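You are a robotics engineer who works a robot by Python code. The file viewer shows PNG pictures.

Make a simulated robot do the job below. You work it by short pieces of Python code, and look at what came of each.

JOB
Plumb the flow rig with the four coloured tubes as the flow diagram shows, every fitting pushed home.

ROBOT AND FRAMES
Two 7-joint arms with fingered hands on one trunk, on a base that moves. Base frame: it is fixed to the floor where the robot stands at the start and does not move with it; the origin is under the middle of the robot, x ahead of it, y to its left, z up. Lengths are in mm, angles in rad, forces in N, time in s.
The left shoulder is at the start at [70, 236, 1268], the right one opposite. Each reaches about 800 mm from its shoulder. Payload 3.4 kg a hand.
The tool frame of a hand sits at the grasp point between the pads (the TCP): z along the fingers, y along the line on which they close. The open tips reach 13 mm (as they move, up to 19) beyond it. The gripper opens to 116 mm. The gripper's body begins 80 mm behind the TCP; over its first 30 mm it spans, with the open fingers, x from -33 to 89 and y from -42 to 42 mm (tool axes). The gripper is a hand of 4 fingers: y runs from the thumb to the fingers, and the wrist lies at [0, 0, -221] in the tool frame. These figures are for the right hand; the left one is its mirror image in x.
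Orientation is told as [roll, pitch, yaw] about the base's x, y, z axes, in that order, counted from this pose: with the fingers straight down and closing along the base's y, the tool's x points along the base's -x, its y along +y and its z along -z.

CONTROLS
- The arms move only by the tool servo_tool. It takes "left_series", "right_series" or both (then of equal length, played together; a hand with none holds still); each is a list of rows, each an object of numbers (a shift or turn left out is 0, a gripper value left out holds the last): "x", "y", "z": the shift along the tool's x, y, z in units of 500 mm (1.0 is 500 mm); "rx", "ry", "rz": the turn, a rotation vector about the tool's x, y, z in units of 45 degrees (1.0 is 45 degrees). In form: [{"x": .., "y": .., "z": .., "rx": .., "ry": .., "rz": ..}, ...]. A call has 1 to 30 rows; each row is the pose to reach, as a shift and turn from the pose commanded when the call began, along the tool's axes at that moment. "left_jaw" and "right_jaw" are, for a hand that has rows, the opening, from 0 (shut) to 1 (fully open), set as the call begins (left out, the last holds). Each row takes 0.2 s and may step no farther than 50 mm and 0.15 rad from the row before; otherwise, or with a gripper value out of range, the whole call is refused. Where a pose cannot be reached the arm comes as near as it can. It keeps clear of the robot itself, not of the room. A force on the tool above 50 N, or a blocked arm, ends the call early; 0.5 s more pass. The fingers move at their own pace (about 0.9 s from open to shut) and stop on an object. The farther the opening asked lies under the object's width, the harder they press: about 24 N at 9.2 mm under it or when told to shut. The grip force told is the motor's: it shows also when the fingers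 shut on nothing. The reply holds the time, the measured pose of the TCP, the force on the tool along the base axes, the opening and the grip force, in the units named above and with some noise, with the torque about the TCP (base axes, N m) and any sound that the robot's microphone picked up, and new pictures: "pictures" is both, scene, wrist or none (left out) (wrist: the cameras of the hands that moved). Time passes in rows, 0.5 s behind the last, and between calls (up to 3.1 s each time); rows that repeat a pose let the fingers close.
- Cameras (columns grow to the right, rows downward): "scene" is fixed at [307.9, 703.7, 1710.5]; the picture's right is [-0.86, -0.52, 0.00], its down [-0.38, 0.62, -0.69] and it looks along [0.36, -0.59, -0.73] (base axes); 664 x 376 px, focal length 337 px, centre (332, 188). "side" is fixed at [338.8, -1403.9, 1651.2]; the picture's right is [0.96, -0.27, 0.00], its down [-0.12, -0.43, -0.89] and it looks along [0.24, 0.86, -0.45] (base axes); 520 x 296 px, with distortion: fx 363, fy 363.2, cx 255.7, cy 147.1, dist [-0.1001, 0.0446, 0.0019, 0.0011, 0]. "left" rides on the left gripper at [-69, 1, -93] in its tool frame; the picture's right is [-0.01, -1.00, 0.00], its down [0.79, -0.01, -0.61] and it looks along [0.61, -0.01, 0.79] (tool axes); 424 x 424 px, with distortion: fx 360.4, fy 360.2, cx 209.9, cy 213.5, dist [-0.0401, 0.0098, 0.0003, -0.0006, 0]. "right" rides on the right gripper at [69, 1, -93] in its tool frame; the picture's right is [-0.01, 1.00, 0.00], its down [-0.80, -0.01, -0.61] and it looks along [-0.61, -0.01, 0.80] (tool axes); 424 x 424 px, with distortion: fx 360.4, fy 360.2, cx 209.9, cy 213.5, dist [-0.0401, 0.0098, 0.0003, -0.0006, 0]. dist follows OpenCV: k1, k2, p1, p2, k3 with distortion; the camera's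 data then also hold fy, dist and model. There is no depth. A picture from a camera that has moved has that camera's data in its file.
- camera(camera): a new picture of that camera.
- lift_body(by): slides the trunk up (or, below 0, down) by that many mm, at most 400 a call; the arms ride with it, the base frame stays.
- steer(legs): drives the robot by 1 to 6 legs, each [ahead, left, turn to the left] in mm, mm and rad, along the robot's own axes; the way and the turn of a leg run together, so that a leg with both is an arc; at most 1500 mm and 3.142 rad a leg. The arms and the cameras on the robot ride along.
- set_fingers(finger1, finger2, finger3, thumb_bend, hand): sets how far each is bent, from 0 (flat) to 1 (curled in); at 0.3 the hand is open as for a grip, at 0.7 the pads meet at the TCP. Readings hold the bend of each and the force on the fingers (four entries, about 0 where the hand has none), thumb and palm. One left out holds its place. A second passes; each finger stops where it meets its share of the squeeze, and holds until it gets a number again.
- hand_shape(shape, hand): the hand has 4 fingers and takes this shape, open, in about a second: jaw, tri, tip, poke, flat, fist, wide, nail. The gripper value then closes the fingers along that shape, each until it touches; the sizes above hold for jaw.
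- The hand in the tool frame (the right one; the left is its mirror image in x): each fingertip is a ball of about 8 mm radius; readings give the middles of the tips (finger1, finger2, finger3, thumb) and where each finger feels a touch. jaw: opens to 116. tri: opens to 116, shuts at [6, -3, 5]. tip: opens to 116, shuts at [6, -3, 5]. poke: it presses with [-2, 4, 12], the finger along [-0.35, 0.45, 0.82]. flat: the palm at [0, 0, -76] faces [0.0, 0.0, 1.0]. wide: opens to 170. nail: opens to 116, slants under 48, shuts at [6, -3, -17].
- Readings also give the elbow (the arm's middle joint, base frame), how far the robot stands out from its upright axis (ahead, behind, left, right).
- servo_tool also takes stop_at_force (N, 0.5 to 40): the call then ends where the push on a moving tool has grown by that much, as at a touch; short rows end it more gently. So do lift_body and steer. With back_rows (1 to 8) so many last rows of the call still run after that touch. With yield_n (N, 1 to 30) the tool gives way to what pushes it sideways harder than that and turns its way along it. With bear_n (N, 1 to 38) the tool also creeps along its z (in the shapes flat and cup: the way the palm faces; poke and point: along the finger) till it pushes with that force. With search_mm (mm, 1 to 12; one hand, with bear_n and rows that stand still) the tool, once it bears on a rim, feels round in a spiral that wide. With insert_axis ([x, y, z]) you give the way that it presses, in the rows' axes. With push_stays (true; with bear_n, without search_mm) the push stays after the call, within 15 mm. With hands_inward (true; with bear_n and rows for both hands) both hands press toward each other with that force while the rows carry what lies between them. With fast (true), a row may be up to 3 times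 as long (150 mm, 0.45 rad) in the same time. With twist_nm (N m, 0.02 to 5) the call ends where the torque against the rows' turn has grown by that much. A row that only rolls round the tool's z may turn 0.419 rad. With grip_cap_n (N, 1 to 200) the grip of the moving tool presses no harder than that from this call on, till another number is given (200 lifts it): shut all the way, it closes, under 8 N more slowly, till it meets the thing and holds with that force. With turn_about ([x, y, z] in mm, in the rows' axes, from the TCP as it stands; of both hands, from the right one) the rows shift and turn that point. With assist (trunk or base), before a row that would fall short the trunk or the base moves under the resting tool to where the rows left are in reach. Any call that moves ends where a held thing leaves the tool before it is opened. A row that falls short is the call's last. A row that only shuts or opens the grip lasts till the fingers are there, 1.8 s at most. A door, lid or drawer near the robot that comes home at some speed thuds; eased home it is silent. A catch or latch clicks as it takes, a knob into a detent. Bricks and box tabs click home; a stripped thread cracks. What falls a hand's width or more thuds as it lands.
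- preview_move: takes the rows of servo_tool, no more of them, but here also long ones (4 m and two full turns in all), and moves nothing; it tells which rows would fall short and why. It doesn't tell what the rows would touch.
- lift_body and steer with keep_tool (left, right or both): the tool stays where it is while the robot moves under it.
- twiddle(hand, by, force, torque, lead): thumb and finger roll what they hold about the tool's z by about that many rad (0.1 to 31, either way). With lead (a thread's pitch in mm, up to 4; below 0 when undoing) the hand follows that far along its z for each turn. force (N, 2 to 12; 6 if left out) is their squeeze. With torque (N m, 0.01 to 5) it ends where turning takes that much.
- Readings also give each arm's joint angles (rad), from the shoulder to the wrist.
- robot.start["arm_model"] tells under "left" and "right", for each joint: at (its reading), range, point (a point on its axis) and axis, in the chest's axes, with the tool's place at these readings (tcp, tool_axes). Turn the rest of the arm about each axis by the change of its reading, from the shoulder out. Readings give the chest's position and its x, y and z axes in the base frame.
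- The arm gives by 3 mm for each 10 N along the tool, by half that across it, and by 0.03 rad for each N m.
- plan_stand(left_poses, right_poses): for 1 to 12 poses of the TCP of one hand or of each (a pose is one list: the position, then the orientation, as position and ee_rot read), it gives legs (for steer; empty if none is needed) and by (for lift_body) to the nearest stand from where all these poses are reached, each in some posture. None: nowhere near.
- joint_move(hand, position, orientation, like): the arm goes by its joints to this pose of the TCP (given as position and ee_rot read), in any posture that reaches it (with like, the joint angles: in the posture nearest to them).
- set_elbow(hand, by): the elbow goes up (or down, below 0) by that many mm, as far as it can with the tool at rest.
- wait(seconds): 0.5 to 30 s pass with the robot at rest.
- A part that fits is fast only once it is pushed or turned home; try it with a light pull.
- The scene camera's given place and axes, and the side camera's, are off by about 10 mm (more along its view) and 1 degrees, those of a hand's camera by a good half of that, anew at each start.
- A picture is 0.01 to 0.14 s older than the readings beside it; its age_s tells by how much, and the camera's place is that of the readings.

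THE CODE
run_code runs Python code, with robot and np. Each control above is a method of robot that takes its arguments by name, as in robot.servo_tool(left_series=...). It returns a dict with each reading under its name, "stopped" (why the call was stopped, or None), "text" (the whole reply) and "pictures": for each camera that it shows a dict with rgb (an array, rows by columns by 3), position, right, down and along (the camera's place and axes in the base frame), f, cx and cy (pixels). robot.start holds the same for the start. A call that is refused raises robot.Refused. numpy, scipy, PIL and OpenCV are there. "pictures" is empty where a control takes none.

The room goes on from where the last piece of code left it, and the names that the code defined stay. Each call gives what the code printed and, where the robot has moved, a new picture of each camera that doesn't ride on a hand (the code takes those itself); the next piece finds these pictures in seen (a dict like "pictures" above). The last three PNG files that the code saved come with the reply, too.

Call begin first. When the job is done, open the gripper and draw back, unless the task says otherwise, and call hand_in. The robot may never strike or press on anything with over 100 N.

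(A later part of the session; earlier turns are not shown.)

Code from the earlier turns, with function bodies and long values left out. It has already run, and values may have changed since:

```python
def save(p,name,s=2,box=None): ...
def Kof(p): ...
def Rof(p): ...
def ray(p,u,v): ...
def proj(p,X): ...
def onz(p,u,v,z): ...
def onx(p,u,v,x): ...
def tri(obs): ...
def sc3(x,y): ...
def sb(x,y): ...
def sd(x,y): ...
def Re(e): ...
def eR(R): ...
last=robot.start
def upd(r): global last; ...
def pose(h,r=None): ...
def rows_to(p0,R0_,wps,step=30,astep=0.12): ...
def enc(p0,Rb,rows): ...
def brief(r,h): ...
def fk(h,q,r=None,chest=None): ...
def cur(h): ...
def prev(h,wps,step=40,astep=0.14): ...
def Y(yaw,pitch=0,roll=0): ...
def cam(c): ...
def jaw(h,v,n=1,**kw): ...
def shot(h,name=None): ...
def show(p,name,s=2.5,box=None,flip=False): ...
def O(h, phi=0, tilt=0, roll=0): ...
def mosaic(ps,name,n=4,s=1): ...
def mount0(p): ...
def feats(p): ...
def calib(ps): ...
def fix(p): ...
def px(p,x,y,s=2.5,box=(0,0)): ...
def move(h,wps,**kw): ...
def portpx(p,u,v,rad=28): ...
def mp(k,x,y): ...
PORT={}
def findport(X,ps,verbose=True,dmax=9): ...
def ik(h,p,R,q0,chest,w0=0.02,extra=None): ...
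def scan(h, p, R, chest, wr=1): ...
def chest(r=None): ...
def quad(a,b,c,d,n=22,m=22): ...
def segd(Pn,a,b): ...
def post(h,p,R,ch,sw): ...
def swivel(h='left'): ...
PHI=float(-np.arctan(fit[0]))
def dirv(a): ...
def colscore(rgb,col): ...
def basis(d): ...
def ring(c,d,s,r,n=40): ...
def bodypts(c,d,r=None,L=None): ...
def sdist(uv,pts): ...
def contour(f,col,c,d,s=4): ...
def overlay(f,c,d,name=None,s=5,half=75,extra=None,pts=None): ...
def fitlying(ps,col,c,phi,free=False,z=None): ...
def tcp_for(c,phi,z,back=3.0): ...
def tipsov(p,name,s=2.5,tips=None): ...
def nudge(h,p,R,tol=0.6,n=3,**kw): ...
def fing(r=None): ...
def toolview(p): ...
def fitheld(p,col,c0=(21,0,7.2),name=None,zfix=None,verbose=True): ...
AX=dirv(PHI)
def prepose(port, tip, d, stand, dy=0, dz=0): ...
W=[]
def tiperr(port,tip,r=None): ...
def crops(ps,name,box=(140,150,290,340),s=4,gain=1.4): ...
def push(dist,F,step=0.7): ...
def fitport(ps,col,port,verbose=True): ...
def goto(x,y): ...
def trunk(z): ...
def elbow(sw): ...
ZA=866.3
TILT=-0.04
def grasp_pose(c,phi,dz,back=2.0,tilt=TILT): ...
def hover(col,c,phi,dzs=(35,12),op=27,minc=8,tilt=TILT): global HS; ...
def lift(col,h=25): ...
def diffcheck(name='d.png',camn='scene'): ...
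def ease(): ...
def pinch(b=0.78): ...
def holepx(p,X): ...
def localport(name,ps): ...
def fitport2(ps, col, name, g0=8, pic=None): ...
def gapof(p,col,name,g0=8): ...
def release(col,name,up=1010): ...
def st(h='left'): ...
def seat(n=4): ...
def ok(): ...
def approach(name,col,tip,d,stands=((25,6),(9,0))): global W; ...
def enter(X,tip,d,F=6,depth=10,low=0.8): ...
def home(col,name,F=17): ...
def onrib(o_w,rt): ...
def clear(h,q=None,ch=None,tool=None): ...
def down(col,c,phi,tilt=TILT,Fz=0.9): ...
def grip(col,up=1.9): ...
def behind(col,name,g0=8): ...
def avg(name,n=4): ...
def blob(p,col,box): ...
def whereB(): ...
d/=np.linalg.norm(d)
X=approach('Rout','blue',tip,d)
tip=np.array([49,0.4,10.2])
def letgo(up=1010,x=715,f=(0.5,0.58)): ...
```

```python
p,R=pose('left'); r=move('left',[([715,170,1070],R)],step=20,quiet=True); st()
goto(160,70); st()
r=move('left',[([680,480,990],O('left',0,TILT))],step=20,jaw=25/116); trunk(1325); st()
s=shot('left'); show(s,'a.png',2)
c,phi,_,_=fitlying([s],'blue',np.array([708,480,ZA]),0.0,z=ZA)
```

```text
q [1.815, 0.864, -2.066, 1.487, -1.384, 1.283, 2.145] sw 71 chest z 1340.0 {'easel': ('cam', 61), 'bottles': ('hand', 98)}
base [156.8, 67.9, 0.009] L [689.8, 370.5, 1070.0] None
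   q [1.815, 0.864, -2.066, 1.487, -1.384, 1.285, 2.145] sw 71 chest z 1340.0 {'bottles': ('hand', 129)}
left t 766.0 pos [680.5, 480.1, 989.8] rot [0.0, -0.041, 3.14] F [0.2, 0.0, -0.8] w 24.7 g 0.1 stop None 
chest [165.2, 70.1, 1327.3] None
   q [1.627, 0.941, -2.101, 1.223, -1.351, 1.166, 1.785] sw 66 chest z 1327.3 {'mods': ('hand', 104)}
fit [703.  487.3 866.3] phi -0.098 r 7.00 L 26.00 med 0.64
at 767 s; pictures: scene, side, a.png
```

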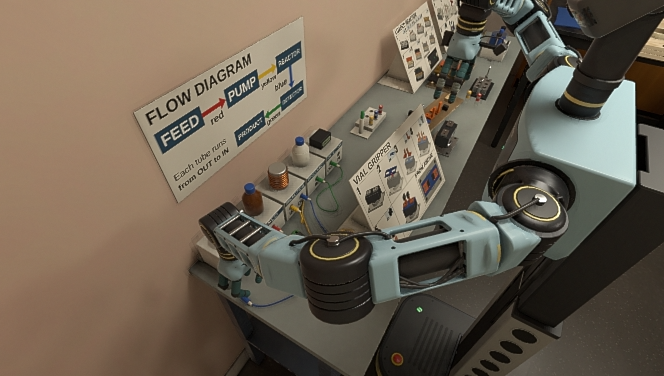

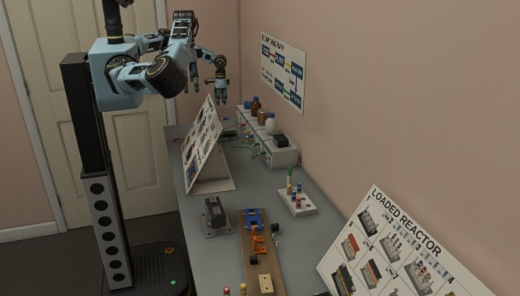

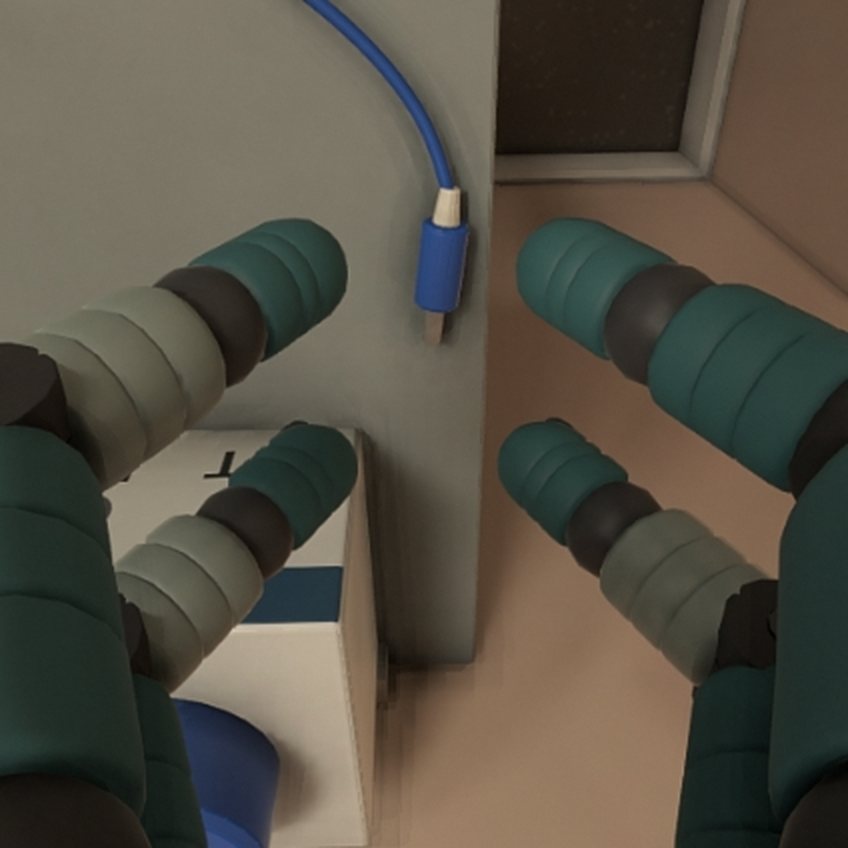

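```python
elbow(58)
c,phi=hover('blue',c,phi,dzs=(45,14),op=25)
upd(robot.set_fingers(hand='left',finger1=0.54,thumb_bend=0.54))
d1=down('blue',c,phi); fing()
crops(HS+[d1],'a.png',box=(120,80,310,330),s=2.6)
```

```text
left t 769.7 pos [682.3, 486.6, 920.1] rot [-0.004, -0.04, 3.042] F [0.2, -0.2, 0.0] w 24.7 g 0.0 stop None 
   q [1.489, 0.836, -2.145, 1.052, -1.276, 1.033, 1.613] sw 59 chest z 1330.4 {'mods': ('hand', 61)}
fit [703.4 485.9 866.3] phi -0.095 r 7.00 L 26.00 med 0.57
left t 771.2 pos [682.8, 489.3, 887.8] rot [0.002, -0.041, 3.05] F [-0.3, 0.8, 0.2] w 24.7 g 0.1 stop None 
   q [1.388, 0.775, -2.122, 0.934, -1.237, 0.993, 1.564] sw 58 chest z 1330.4 {'mods': ('hand', 45)}
fit [703.9 487.3 866.3] phi -0.094 r 7.00 L 26.00 med 0.77
   z 877.1 F [-0.14, 0.07, -0.26] ff [0.0, 0.0, 0.0, 0.1, 0.1] None
   z 877.2 F [-0.18, 0.04, -0.14] ff [0.0, 0.1, 0.0, 0.1, 0.1] None
   z 874.9 F [0.03, 0.0, -0.15] ff [0.0, 0.1, 0.1, 0.1, 0.1] None
   z 873.5 F [-0.33, -0.22, -0.2] ff [0.0, 0.0, 0.0, 0.0, 0.1] None
   z 873.2 F [-0.11, -0.2, 1.46] ff [0.1, 1.8, 0.0, 0.1, 0.0] [None, [22.3, 22.0, 13.8], None, None]
   q [1.344, 0.745, -2.11, 0.878, -1.223, 0.976, 1.531] sw 57 chest z 1330.4 {'mods': ('hand', 41)}
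   w 47.1 g 0.7 bend [0.54, 0.62, 0.62, 0.54] ff [0.0, 1.7, 0.0, 0.1, 0.0, 0.0] tips [[-19.3, 30.6, 3.8], [18.9, 21.0, 4.7], [19.1, -19.3, 4.8], [-18.7, -31.0, 4.8]] touch [None, [22.8, 21.5, 13.1], None, None] F [0.3, -0.1, 2.3] [-0.02, -0.05, 1.96]
at 779 s; pictures: scene, side, a.png
```

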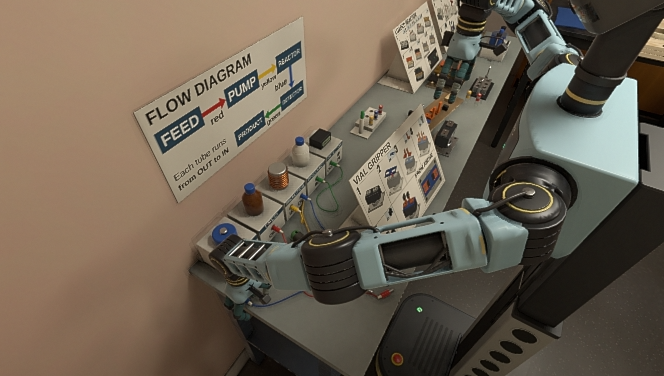

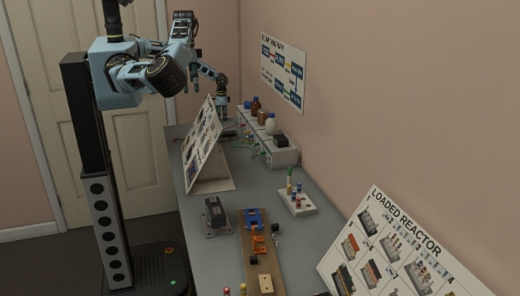

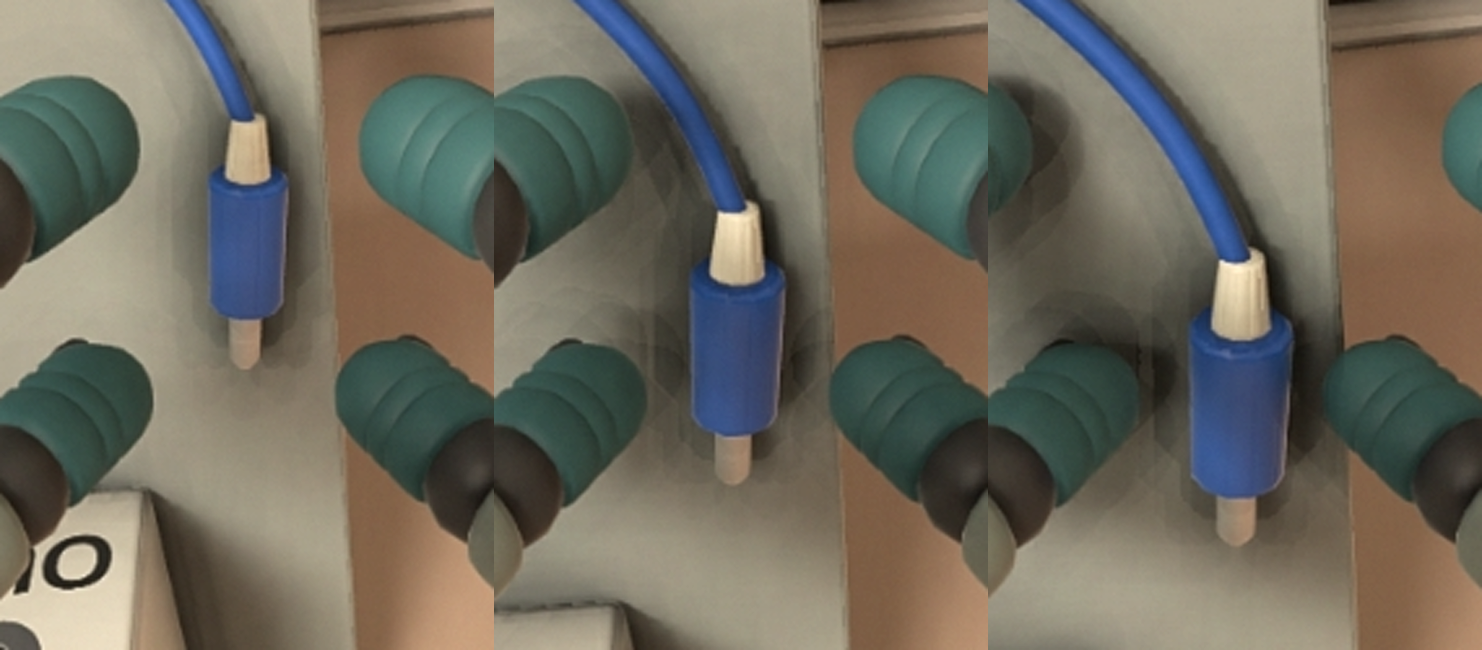

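```python
res=grip('blue',up=2.0)
```

```text
above touch 3.9
   above touch 2.4
   w 47.1 g 6.7 bend [0.54, 0.66, 0.64, 0.54] ff [0.0, 8.7, 4.6, 0.0, 0.0, 0.0] tips [[-19.3, 30.6, 3.8], [19.0, 12.1, 6.5], [18.2, -14.9, 7.1], [-18.7, -31.0, 4.8]] touch [None, [23.1, 13.3, 15.2], [21.7, -14.4, 15.0], None] F [-0.9, 1.3, 6.7] [-0.31, 0.2, 3.62]
   z at grip 2.599999999999909
   w 47.1 g 3.3 bend [0.54, 0.66, 0.66, 0.54] ff [0.0, 3.9, 3.6, 0.1, 0.0, 0.0] tips [[-19.3, 30.6, 3.8], [19.7, 11.7, 9.1], [19.2, -12.0, 6.3], [-18.7, -31.0, 4.8]] touch [None, [19.0, 6.2, 8.8], [18.6, -6.3, 8.7], None] F [-0.2, 0.2, -0.3] None
   w 47.1 g 2.6 bend [0.54, 0.64, 0.68, 0.54] ff [0.0, 2.7, 2.6, 0.0, 0.0, 0.0] tips [[-19.3, 30.6, 3.8], [18.8, 15.6, 8.2], [19.3, -10.0, 5.6], [-18.7, -31.0, 4.8]] touch [None, [18.8, 9.5, 7.7], [17.8, -4.3, 7.7], None] F [0.6, 0.1, -0.1] [-0.01, 0.07, -0.1]
   w 47.1 g 5.7 bend [0.54, 0.65, 0.68, 0.54] ff [0.0, 5.9, 5.6, 0.1, 0.0, 0.0] tips [[-19.3, 30.6, 3.8], [19.1, 15.5, 6.9], [19.7, -10.0, 4.6], [-18.7, -31.0, 4.8]] touch [None, [18.7, 9.3, 7.5], [17.1, -5.6, 6.9], None] F [-0.1, 0.5, 0.7] [-0.15, -0.08, -0.16]
held centre [21.6  2.4  8.3] yaw 0.006 pitch(down+) 0.055 tip [48.6  2.6  9.8] med 0.46
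at 786 s; pictures: scene, side, b.png
```

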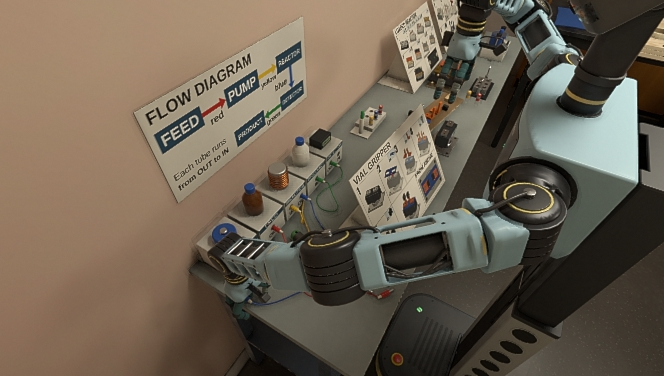

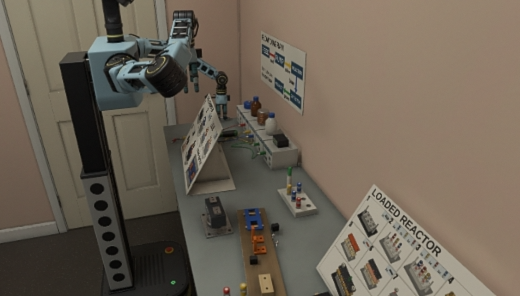

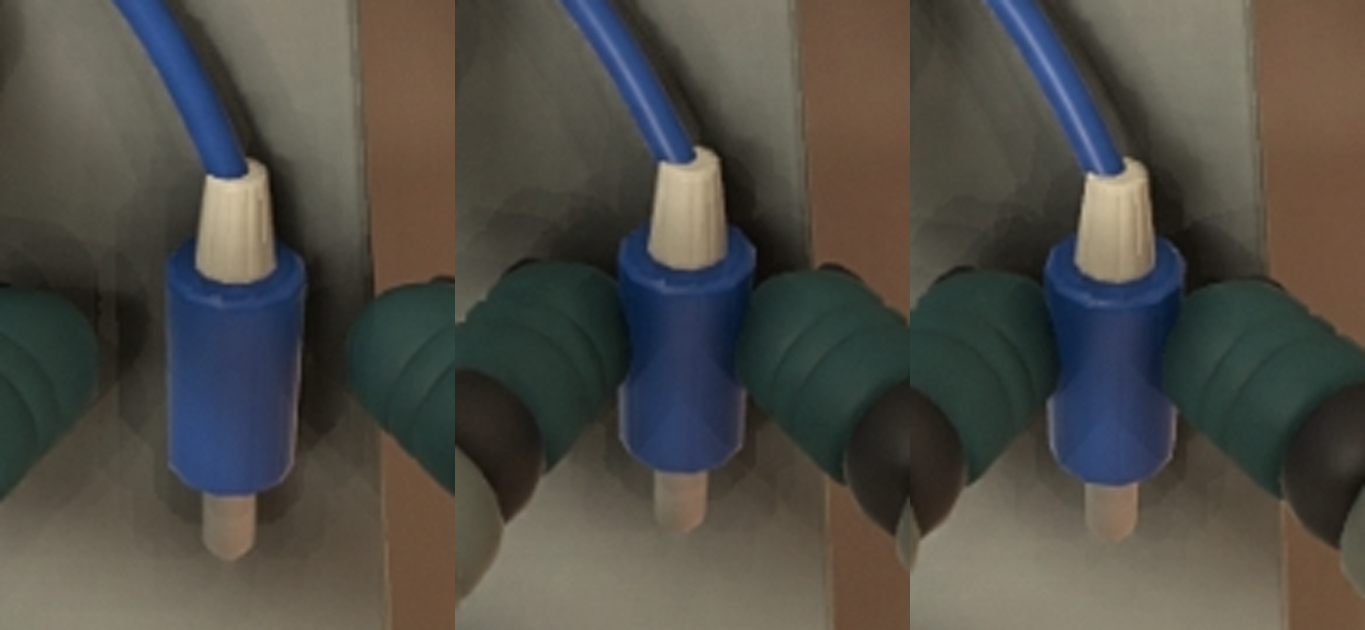

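```python
p,R=pose('left')
q,R=grasp_pose(np.array([668,432,ZA]),0.0,10)
r=move('left',[(p+[0,0,4],pose('left')[1]),(q,R)],step=8,quiet=True); fing()
r=move('left',[(q-[0,0,11],R)],step=1.0,stop_at_force=2,quiet=True); brief(r,'left'); fing()
upd(robot.set_fingers(hand='left',finger2=0.62,finger3=0.62)); fing()
a=shot('left')
p,R=pose('left'); r=move('left',[(p+[0,0,6],R)],step=3,hold=2,quiet=True)
s=shot('left'); c,phi,_,_=fitlying([s],'blue',np.array([668,430,ZA]),0.0,z=ZA)
crops([a,s],'a.png',box=(120,80,310,330),s=3)
```

```text
w 47.1 g 5.7 bend [0.54, 0.65, 0.68, 0.54] ff [0.0, 5.8, 5.7, 0.0, 0.0, 0.0] tips [[-19.3, 30.6, 3.8], [19.1, 15.5, 6.9], [19.7, -10.0, 4.6], [-18.7, -31.0, 4.8]] touch [None, [18.7, 8.7, 6.5], [18.0, -4.7, 6.8], None] F [0.9, 0.1, 0.8] None
left t 791.2 pos [646.4, 431.6, 876.9] rot [0.0, -0.043, 3.14] F [-0.4, 0.7, 0.3] w 47.1 g 5.5 stop stopped in row 11 (left hand): the force on the tool changed by as much as was asked; the commanded pose now lies on the row's line, as far along as the tool got 
   w 47.1 g 5.5 bend [0.54, 0.65, 0.68, 0.54] ff [0.1, 6.1, 5.8, 0.0, 0.1, 0.0] tips [[-19.3, 30.6, 3.8], [19.5, 14.7, 6.2], [19.7, -10.0, 4.6], [-18.7, -31.0, 4.8]] touch [None, [19.6, 9.2, 6.5], [18.0, -4.6, 7.0], None] F [-0.4, 0.7, 0.3] None
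   w 47.1 g 0.1 bend [0.54, 0.62, 0.62, 0.54] ff [0.0, 0.1, 0.1, 0.1, 0.0, 0.0] tips [[-19.3, 30.6, 3.8], [19.1, 18.3, 5.4], [18.9, -20.0, 5.4], [-18.7, -31.0, 4.8]] touch None F [-0.3, -0.1, 0.6] [0.22, -0.15, 0.16]
fit [667.3 434.4 866.3] phi -0.138 r 7.00 L 26.00 med 0.54
at 794 s; pictures: scene, side, a.png
```

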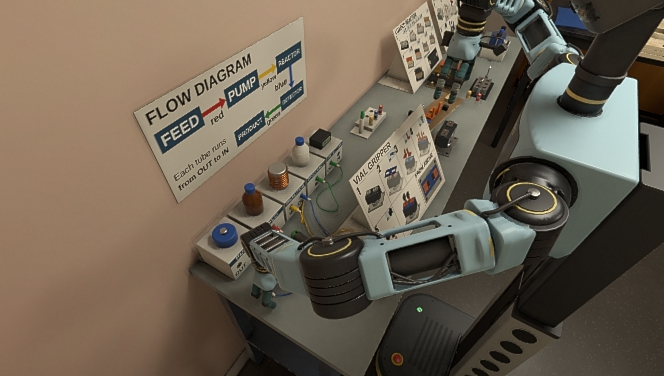

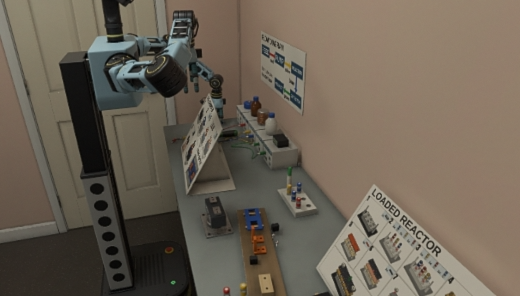

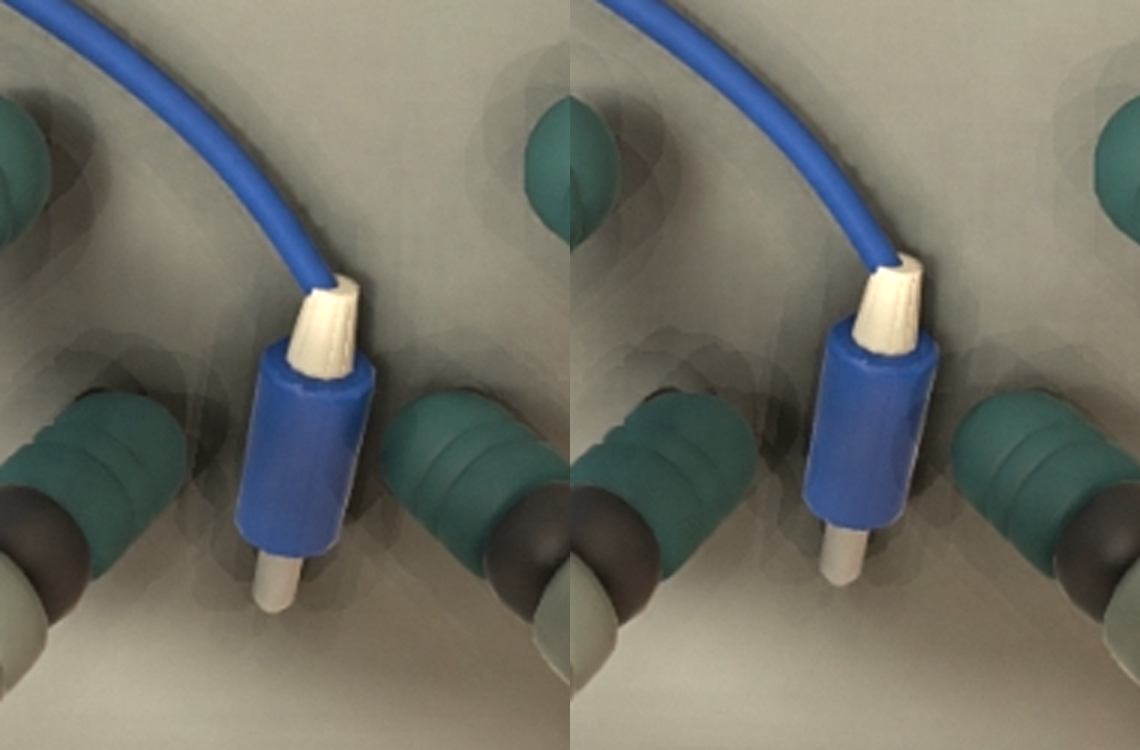

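```python
def grip2(col,c,phi,zg=877.2):
    global d1
    q,R=grasp_pose(c,phi,0); q[2]=zg
    r=move('left',[(q+[0,0,2],R),(q,R)],step=3,hold=2,quiet=True)
    for i in range(3):
        ps=np.mean([pose('left',upd(robot.wait(seconds=0.5)))[0] for _ in range(2)],0); e=q-ps; print('   err',e.round(1),last['left_finger forces'][:4])
        if abs(e[2])<0.6 and np.linalg.norm(e[:2])<1.8: break
        v=pose('left')[1].T@e*0.8
        r=upd(robot.servo_tool(left_series=[dict(x=v[0]/500,y=v[1]/500,z=v[2]/500)]*3))
    d1=shot('left')
    r=upd(robot.set_fingers(hand='left',finger2=0.70,finger3=0.70)); fing(); print('   z at grip',r['left_position'][2])
    r=upd(robot.servo_tool(left_series=[dict(z=-z/500) for z in (1,2,3,4,6,8,8)])); fing()
    s=shot('left'); cc,d=fitheld(s,col,c0=(21,0,8))
    crops([d1,s],'b.png',box=(150,130,280,310),s=3.5,gain=1.15)
    return s,cc,d
res=grip2('blue',c,phi)
```

```text
err [-0.3 -0.1 -1.1] [0.1, 0.0, 0.1, 0.1]
   err [1.1 1.  0.7] [0.0, 0.1, 0.0, 0.0]
   err [-0.3  0.1 -0.3] [0.1, 0.0, 0.0, 0.0]
   w 47.1 g 7.7 bend [0.54, 0.66, 0.67, 0.54] ff [0.1, 6.1, 6.8, 0.0, 0.0, 0.0] tips [[-19.3, 30.6, 3.8], [19.2, 11.8, 7.7], [18.9, -10.5, 6.8], [-18.7, -31.0, 4.8]] touch [None, [18.7, 7.4, 8.6], [19.3, -6.0, 7.8], None] F [-0.6, 0.0, 3.7] [0.01, -0.07, 0.78]
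   z at grip 879.3
   w 47.1 g 6.9 bend [0.54, 0.66, 0.68, 0.54] ff [0.1, 6.0, 6.4, 0.0, 0.0, 0.0] tips [[-19.3, 30.6, 3.8], [19.2, 11.8, 7.7], [19.3, -10.7, 6.0], [-18.7, -31.0, 4.8]] touch [None, [19.0, 6.8, 9.7], [18.5, -5.3, 8.2], None] F [-0.6, 0.2, 0.4] None
held centre [19.9  1.  12.3] yaw 0.004 pitch(down+) -0.006 tip [46.9  1.1 12.1] med 0.25
at 803 s; pictures: scene, side, b.png
```

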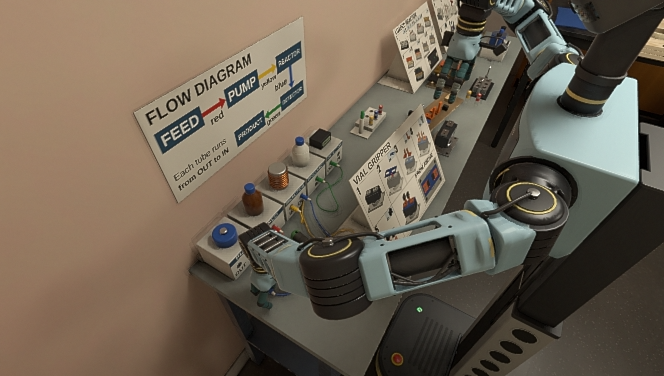

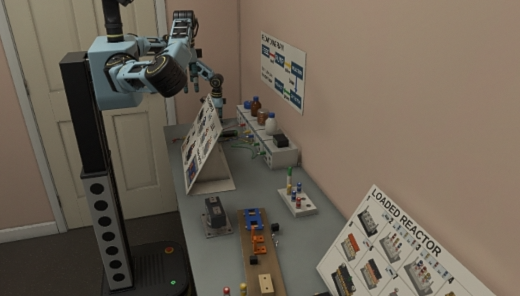

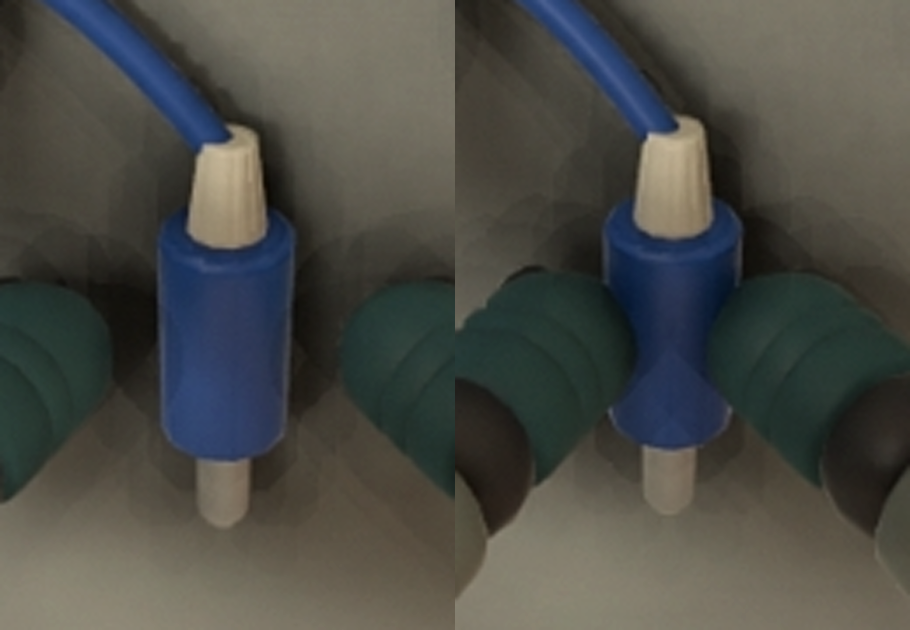

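```python
r=upd(robot.servo_tool(left_series=[dict(z=z/500) for z in (2,4,5,6,7,8,9,10)],stop_at_force=2)); brief(r,'left')
upd(robot.set_fingers(hand='left',finger2=0.62,finger3=0.62))
p,R=pose('left'); r=move('left',[(p+[0,0,4],R)],step=3,hold=2,quiet=True)
s=shot('left'); c,phi,_,_=fitlying([s],'blue',c,phi,z=ZA)
res=grip2('blue',c,phi,zg=876.0)
```

```text
left t 805.2 pos [647.7, 437.0, 879.1] rot [0.0, -0.044, 3.003] F [-0.1, 0.2, -0.3] w 47.1 g 6.5 stop stopped in row 6 (left hand): the force on the tool changed by as much as was asked; the commanded pose now lies on the row's line, as far along as the tool got 
fit [667.  433.7 866.3] phi -0.152 r 7.00 L 26.00 med 0.34
   err [0.6 1.2 0.4] [0.1, 0.1, 0.0, 0.0]
   w 47.1 g 7.4 bend [0.54, 0.66, 0.67, 0.54] ff [0.0, 7.9, 6.9, 0.0, 0.0, 0.0] tips [[-19.3, 30.6, 3.8], [18.3, 12.6, 7.4], [19.4, -12.4, 6.0], [-18.7, -31.0, 4.8]] touch [None, [20.4, 8.3, 9.1], [17.9, -6.8, 8.0], None] F [1.0, 0.5, 2.1] [0.2, -0.4, 1.54]
   z at grip 876.7
   w 47.1 g 6.3 bend [0.54, 0.66, 0.67, 0.54] ff [0.0, 6.5, 6.2, 0.0, 0.1, 0.0] tips [[-19.3, 30.6, 3.8], [18.3, 12.6, 7.4], [19.0, -11.3, 5.5], [-18.7, -31.0, 4.8]] touch [None, [18.6, 8.1, 7.5], [18.9, -6.0, 7.9], None] F [0.2, -0.4, 0.1] None
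held centre [21.1  1.4  9.6] yaw 0.031 pitch(down+) 0.014 tip [48.1  2.3 10. ] med 0.35
at 814 s; pictures: scene, side, b.png
```

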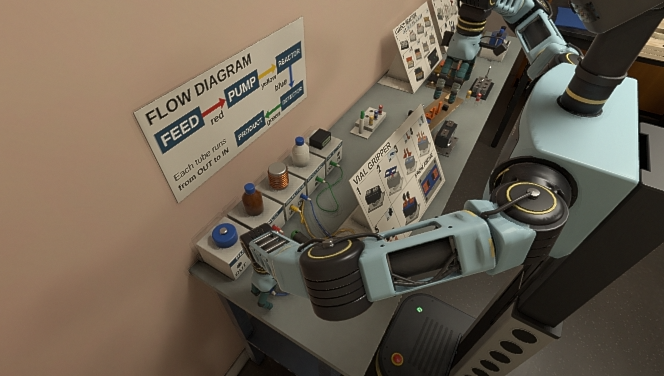

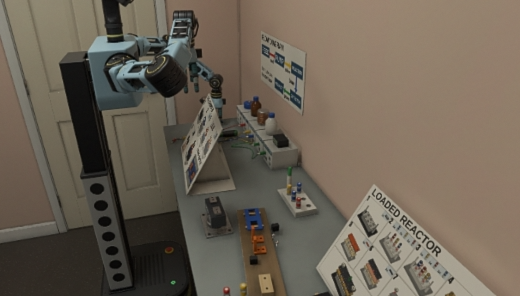

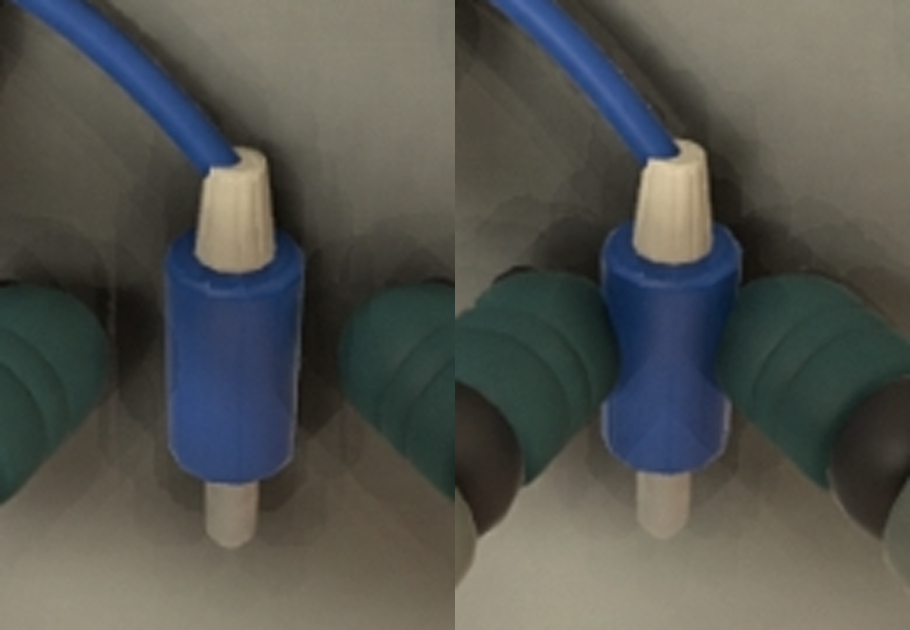

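```python
Rt=O('left',0,TILT); p,R=pose('left')
r=move('left',[(p+[0,0,40],R),([600,380,1040],Rt),([570,330,1110],Rt)],step=15,quiet=True); fing(); st()
S1=cam('scene')
if ok():
    trunk(1410); fing(); st()
S2=cam('scene'); b=shot('left')
crops([S1,S2],'b.png',box=(225,150,420,330),s=4); show(b,'a.png',1.6)
```

```text
w 47.1 g 6.4 bend [0.54, 0.65, 0.68, 0.54] ff [0.0, 6.5, 6.2, 0.0, 0.0, 0.0] tips [[-19.3, 30.6, 3.8], [20.0, 14.4, 7.1], [19.0, -11.3, 5.5], [-18.7, -31.0, 4.8]] touch [None, [18.4, 7.4, 8.4], [19.0, -4.9, 8.0], None] F [-0.3, 0.3, 0.2] None
   q [1.948, 1.145, -1.991, 2.068, -1.44, 1.454, 2.436] sw 80 chest z 1332.7 {'easel': ('knuckle', 80)}
chest [163.6, 70.3, 1408.4] None
   w 47.1 g 5.9 bend [0.54, 0.65, 0.68, 0.54] ff [0.0, 6.5, 6.2, 0.1, 0.1, 0.1] tips [[-19.3, 30.6, 3.8], [20.0, 14.4, 7.1], [19.0, -11.3, 5.5], [-18.7, -31.0, 4.8]] touch [None, [18.8, 7.5, 7.7], [19.3, -5.7, 8.1], None] F [0.4, -0.8, 0.1] None
   q [1.986, 1.136, -2.033, 2.065, -1.424, 1.438, 2.431] sw 79 chest z 1408.4 {'easel': ('knuckle', 118)}
at 820 s; pictures: scene, side, b.png, a.png
```

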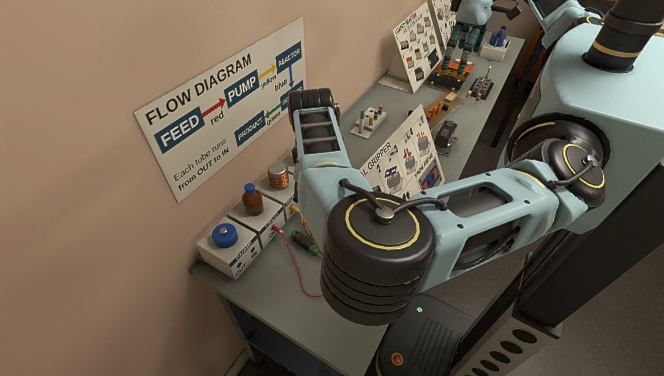

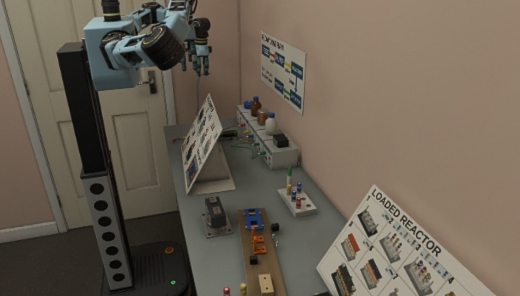

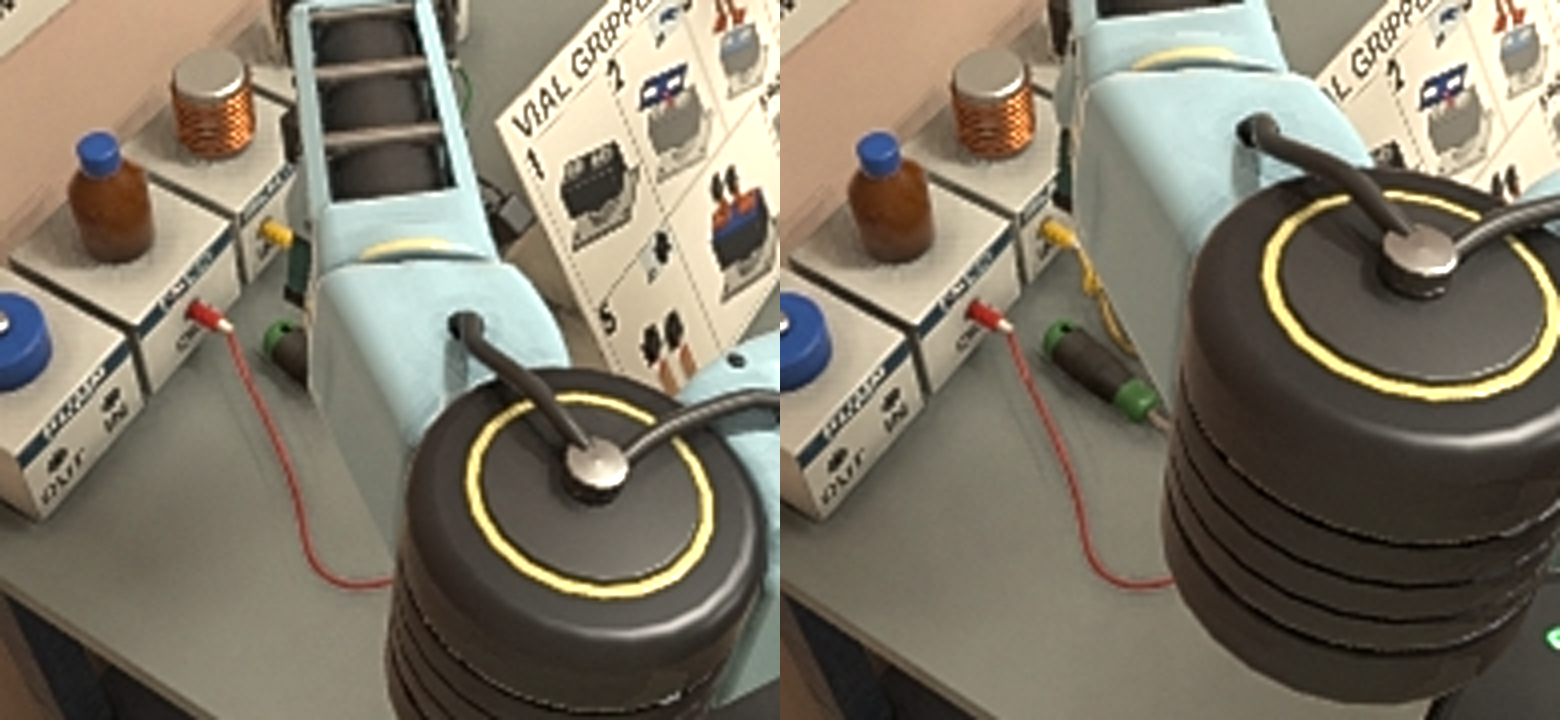

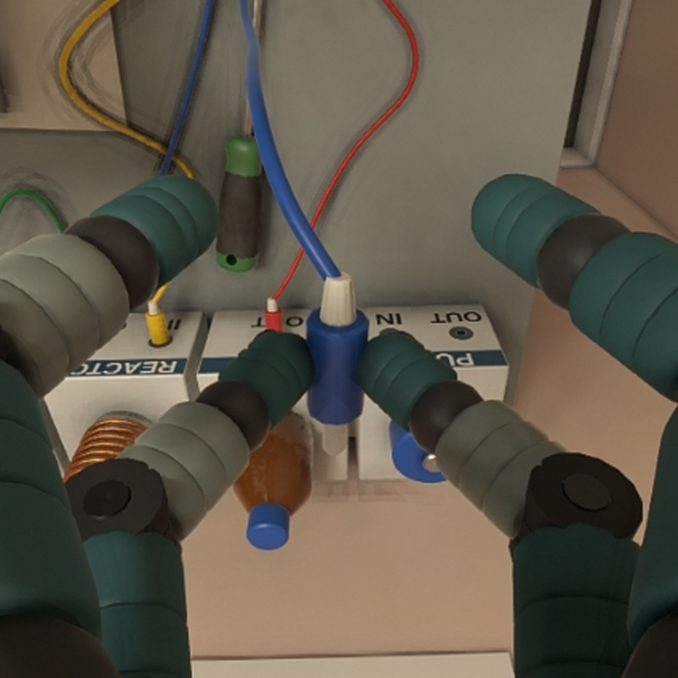

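```python
r=move('left',[([600,275,1205],Rt),([660,250,1215],Rt),([705,222,1215],Rt)],step=15,quiet=True); fing(); st()
S1=cam('scene')
if ok():
    goto(172,-100); fing(); st()
S2=cam('scene'); b=shot('left')
crops([S1,S2],'b.png',box=(225,130,420,330),s=4); show(b,'a.png',1.6)
```

```text
w 47.5 g 6.7 bend [0.54, 0.65, 0.68, 0.54] ff [0.1, 6.5, 6.2, 0.0, 0.0, 0.0] tips [[-19.3, 30.6, 3.8], [20.0, 14.4, 7.1], [19.0, -11.3, 5.5], [-18.7, -31.0, 4.8]] touch [None, [18.5, 7.9, 7.8], [18.6, -4.8, 7.1], None] F [-0.2, 0.7, 0.3] None
   q [1.84, 0.503, -1.885, 1.342, -1.274, 1.477, 2.347] sw 73 chest z 1409.7 {}
base [174.3, -93.6, -0.001] L [720.2, 46.8, 1215.6] None
   w 47.5 g 6.2 bend [0.54, 0.65, 0.68, 0.54] ff [0.1, 6.4, 6.2, 0.1, 0.1, 0.0] tips [[-19.3, 30.6, 3.8], [20.0, 14.4, 7.1], [19.0, -11.3, 5.5], [-18.7, -31.0, 4.8]] touch [None, [18.7, 7.9, 8.5], [18.8, -5.3, 6.9], None] F [-0.2, -0.8, 0.2] None
   q [1.84, 0.501, -1.885, 1.34, -1.274, 1.477, 2.347] sw 73 chest z 1409.4 {}
at 826 s; pictures: scene, side, b.png, a.png
```

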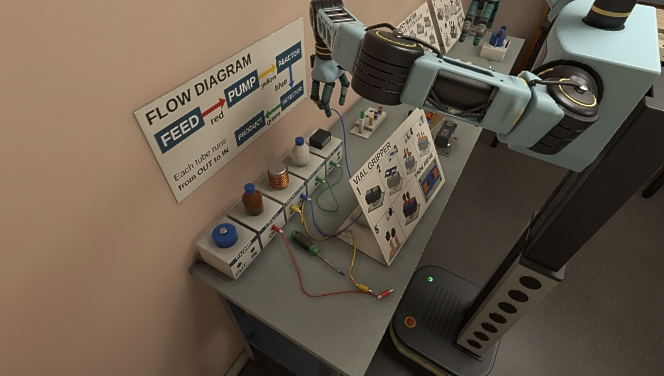

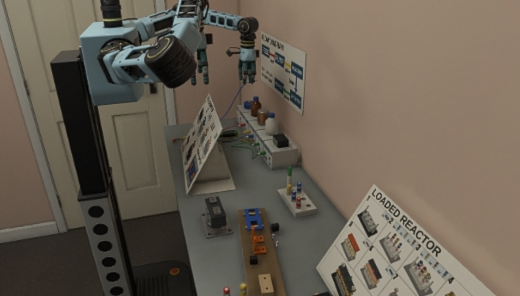

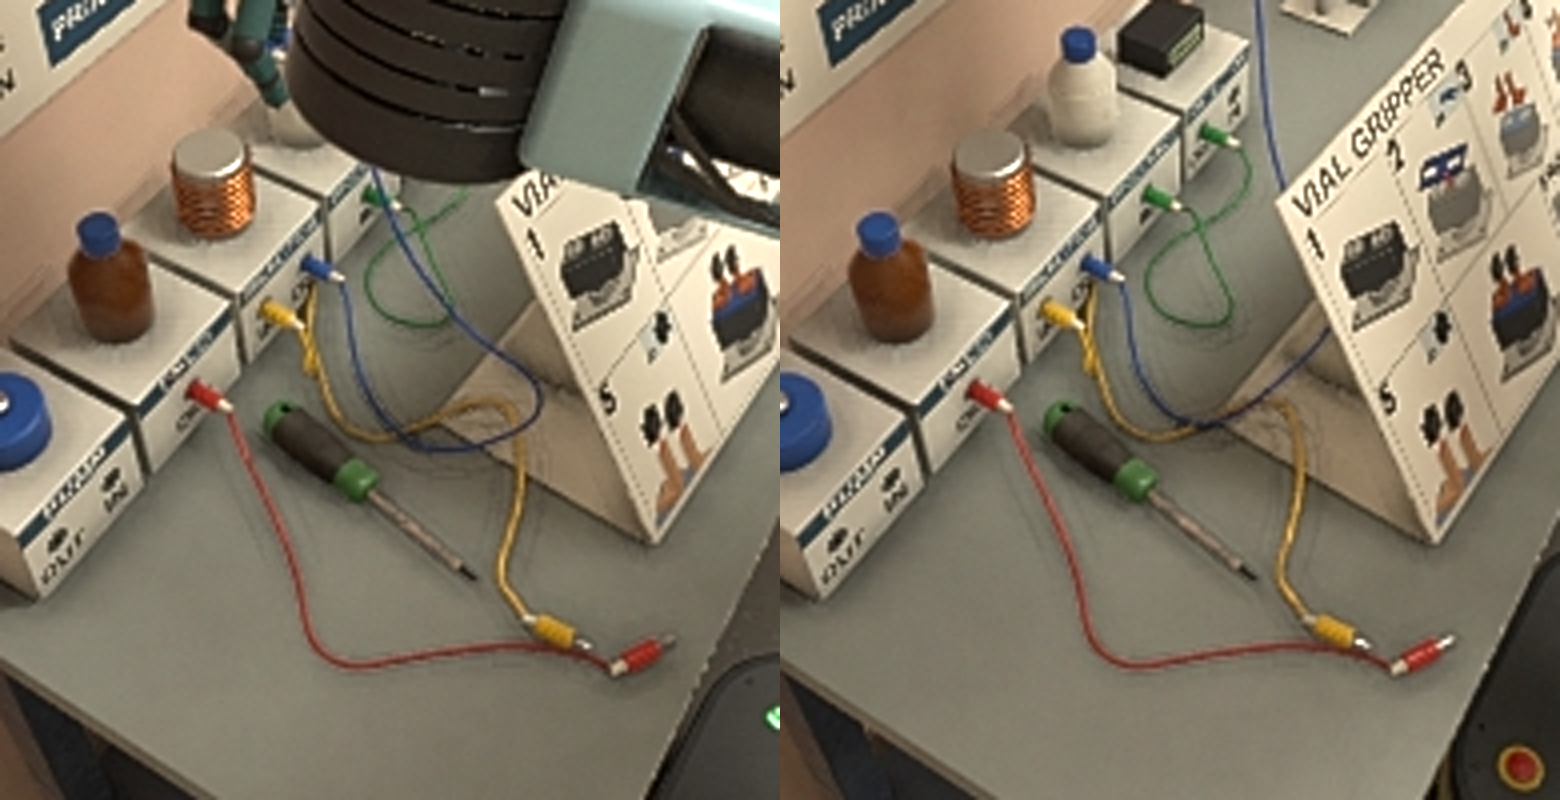

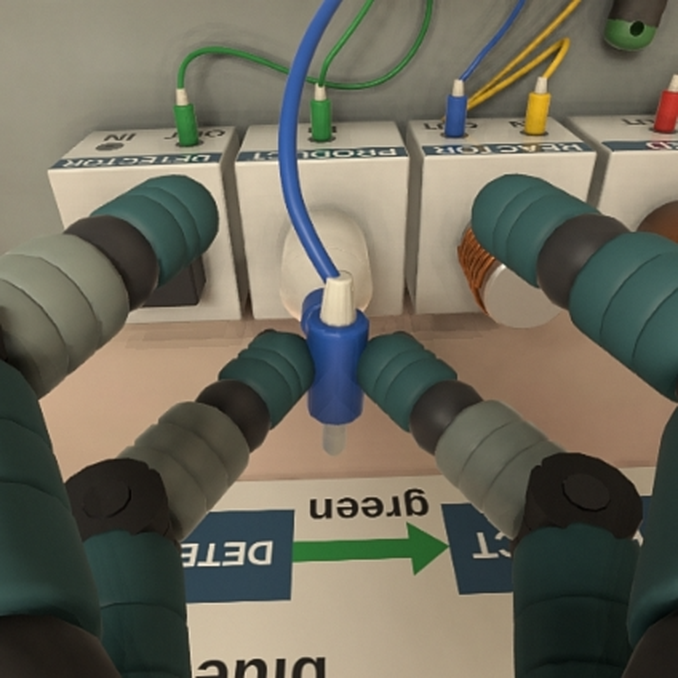

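```python
goto(182,-300); fing(); st()
Rt=O('left',PHI,TILT)
p,R=pose('left'); r=move('left',[([718,-135,1150],Rt)],step=15,quiet=True); st()
trunk(1342); st(); fing()
r=move('left',[([712,-110,1020],Rt)],step=12,quiet=True); st(); fing()
b=shot('left'); fitheld(b,'blue'); show(b,'a.png',1.8)
```

```text
base [176.0, -302.9, -0.001] L [728.1, -157.6, 1216.9] None
   w 47.5 g 6.4 bend [0.54, 0.65, 0.68, 0.54] ff [0.1, 6.3, 6.3, 0.0, 0.1, 0.0] tips [[-19.3, 30.6, 3.8], [20.0, 14.4, 7.1], [19.0, -11.3, 5.5], [-18.7, -31.0, 4.8]] touch [None, [19.7, 8.3, 8.0], [18.7, -5.3, 6.7], None] F [-0.7, 0.6, -0.7] None
   q [1.84, 0.501, -1.885, 1.34, -1.274, 1.477, 2.347] sw 73 chest z 1408.2 {'wall': ('wrist', 126)}
   q [1.744, 0.574, -1.941, 1.419, -1.354, 1.347, 2.381] sw 73 chest z 1408.8 {}
chest [184.7, -301.5, 1344.4] None
   q [1.742, 0.571, -1.946, 1.417, -1.353, 1.34, 2.379] sw 72 chest z 1344.4 {'easel': ('cam', 88)}
   w 47.5 g 6.5 bend [0.54, 0.65, 0.68, 0.54] ff [0.0, 6.5, 6.2, 0.0, 0.0, 0.0] tips [[-19.3, 30.6, 3.8], [20.0, 14.4, 7.1], [19.0, -11.3, 5.5], [-18.7, -31.0, 4.8]] touch [None, [19.2, 8.0, 8.0], [18.4, -5.4, 7.0], None] F [-1.4, 0.6, -0.6] None
   q [1.634, 0.611, -1.991, 1.401, -1.421, 1.225, 2.34] sw 71 chest z 1344.6 {'easel': ('cam', 65)}
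   w 47.5 g 6.6 bend [0.54, 0.65, 0.68, 0.54] ff [0.1, 6.5, 6.2, 0.1, 0.0, 0.1] tips [[-19.3, 30.6, 3.8], [20.0, 14.4, 7.1], [19.0, -11.3, 5.5], [-18.7, -31.0, 4.8]] touch [None, [18.8, 8.2, 8.4], [18.2, -5.0, 6.9], None] F [1.1, 0.7, 0.5] None
held centre [22.8  1.1 12. ] yaw -0.024 pitch(down+) -0.002 tip [49.8  0.4 11.9] med 0.61
at 834 s; pictures: scene, side, a.png
```

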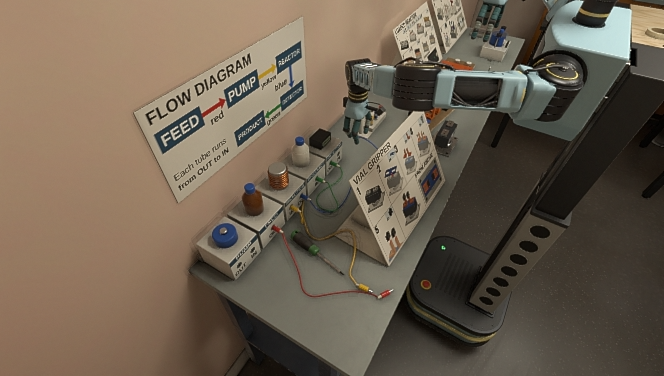

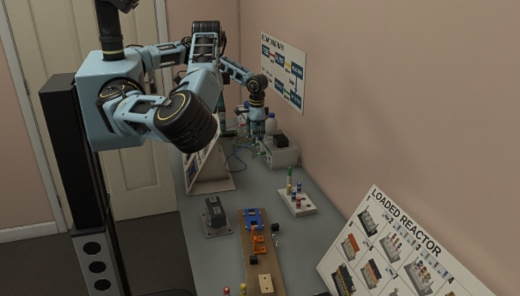

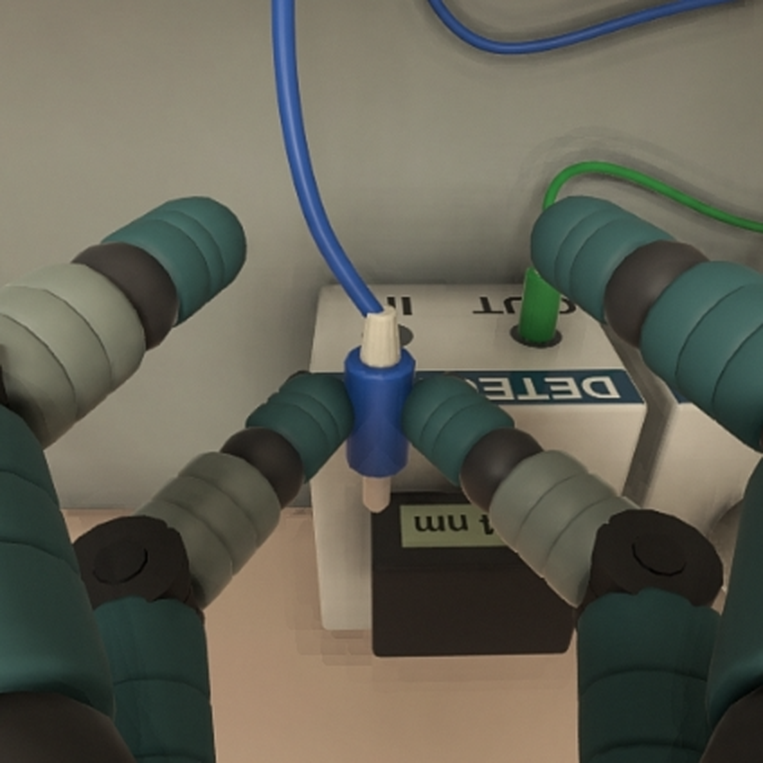

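```python
d=np.array([1,0.0,-0.015]); d/=np.linalg.norm(d); tip=np.array([48.5,1.4,8.8])
p,R=prepose(PORT['Din'],tip,d,25,dz=55); r=move('left',[(p,R)],step=10,quiet=True); st(); elbow(60); st()
p,R=prepose(PORT['Din'],tip,d,25,dz=25); r=move('left',[(p,R)],step=8,quiet=True); st(); fing()
if min(v[1] for v in clear('left').values())>25:
    X=approach('Din','blue',tip,d)
    crops(W,'b.png',box=(110,100,330,370),s=3)
```

```text
q [1.555, 0.616, -2.03, 1.41, -1.492, 1.124, 2.374] sw 70 chest z 1344.6 {'easel': ('cam', 68), 'mods': ('hand', 94), 'bottles': ('hand', 122)}
   q [1.655, 0.564, -2.196, 1.41, -1.372, 1.03, 2.36] sw 62 chest z 1346.8 {'easel': ('cam', 68), 'mods': ('hand', 94), 'bottles': ('hand', 123)}
   q [1.583, 0.532, -2.192, 1.351, -1.398, 0.983, 2.356] sw 61 chest z 1341.7 {'easel': ('fore', 71), 'mods': ('hand', 68), 'bottles': ('hand', 124)}
   w 47.5 g 6.5 bend [0.54, 0.65, 0.68, 0.54] ff [0.0, 6.4, 6.3, 0.0, 0.0, 0.0] tips [[-19.3, 30.6, 3.8], [20.0, 14.4, 7.1], [19.0, -11.3, 5.5], [-18.7, -31.0, 4.8]] touch [None, [18.9, 8.5, 8.0], [19.1, -5.2, 6.6], None] F [-0.6, 0.7, -0.2] None
   w 47.5 g 6.3 bend [0.54, 0.65, 0.68, 0.54] ff [0.0, 6.4, 6.2, 0.0, 0.0, 0.1] tips [[-19.3, 30.6, 3.8], [20.0, 14.4, 7.1], [19.0, -11.3, 5.5], [-18.7, -31.0, 4.8]] touch [None, [18.5, 7.6, 8.6], [18.9, -4.9, 7.6], None] F [-0.3, -0.4, -0.4] [-0.09, -0.01, -0.07]
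   q [1.496, 0.469, -2.168, 1.189, -1.37, 0.972, 2.264] sw 61 chest z 1341.6 {'easel': ('fore', 60), 'mods': ('hand', 39), 'bottles': ('hand', 112)}
   port [ 775.6 -103.7  906.7] score 56
   port [ 775.6 -103.9  905.8] score 48
prior [ 775.6 -103.7  906.1]
held centre [22.1  1.9 11.4] yaw 0.047 pitch(down+) -0.034 tip [49.1  3.2 10.5] med 0.59
tiperr [-8.9  0.4 -0.4]
at 842 s; pictures: scene, side, a.png, b.png
```

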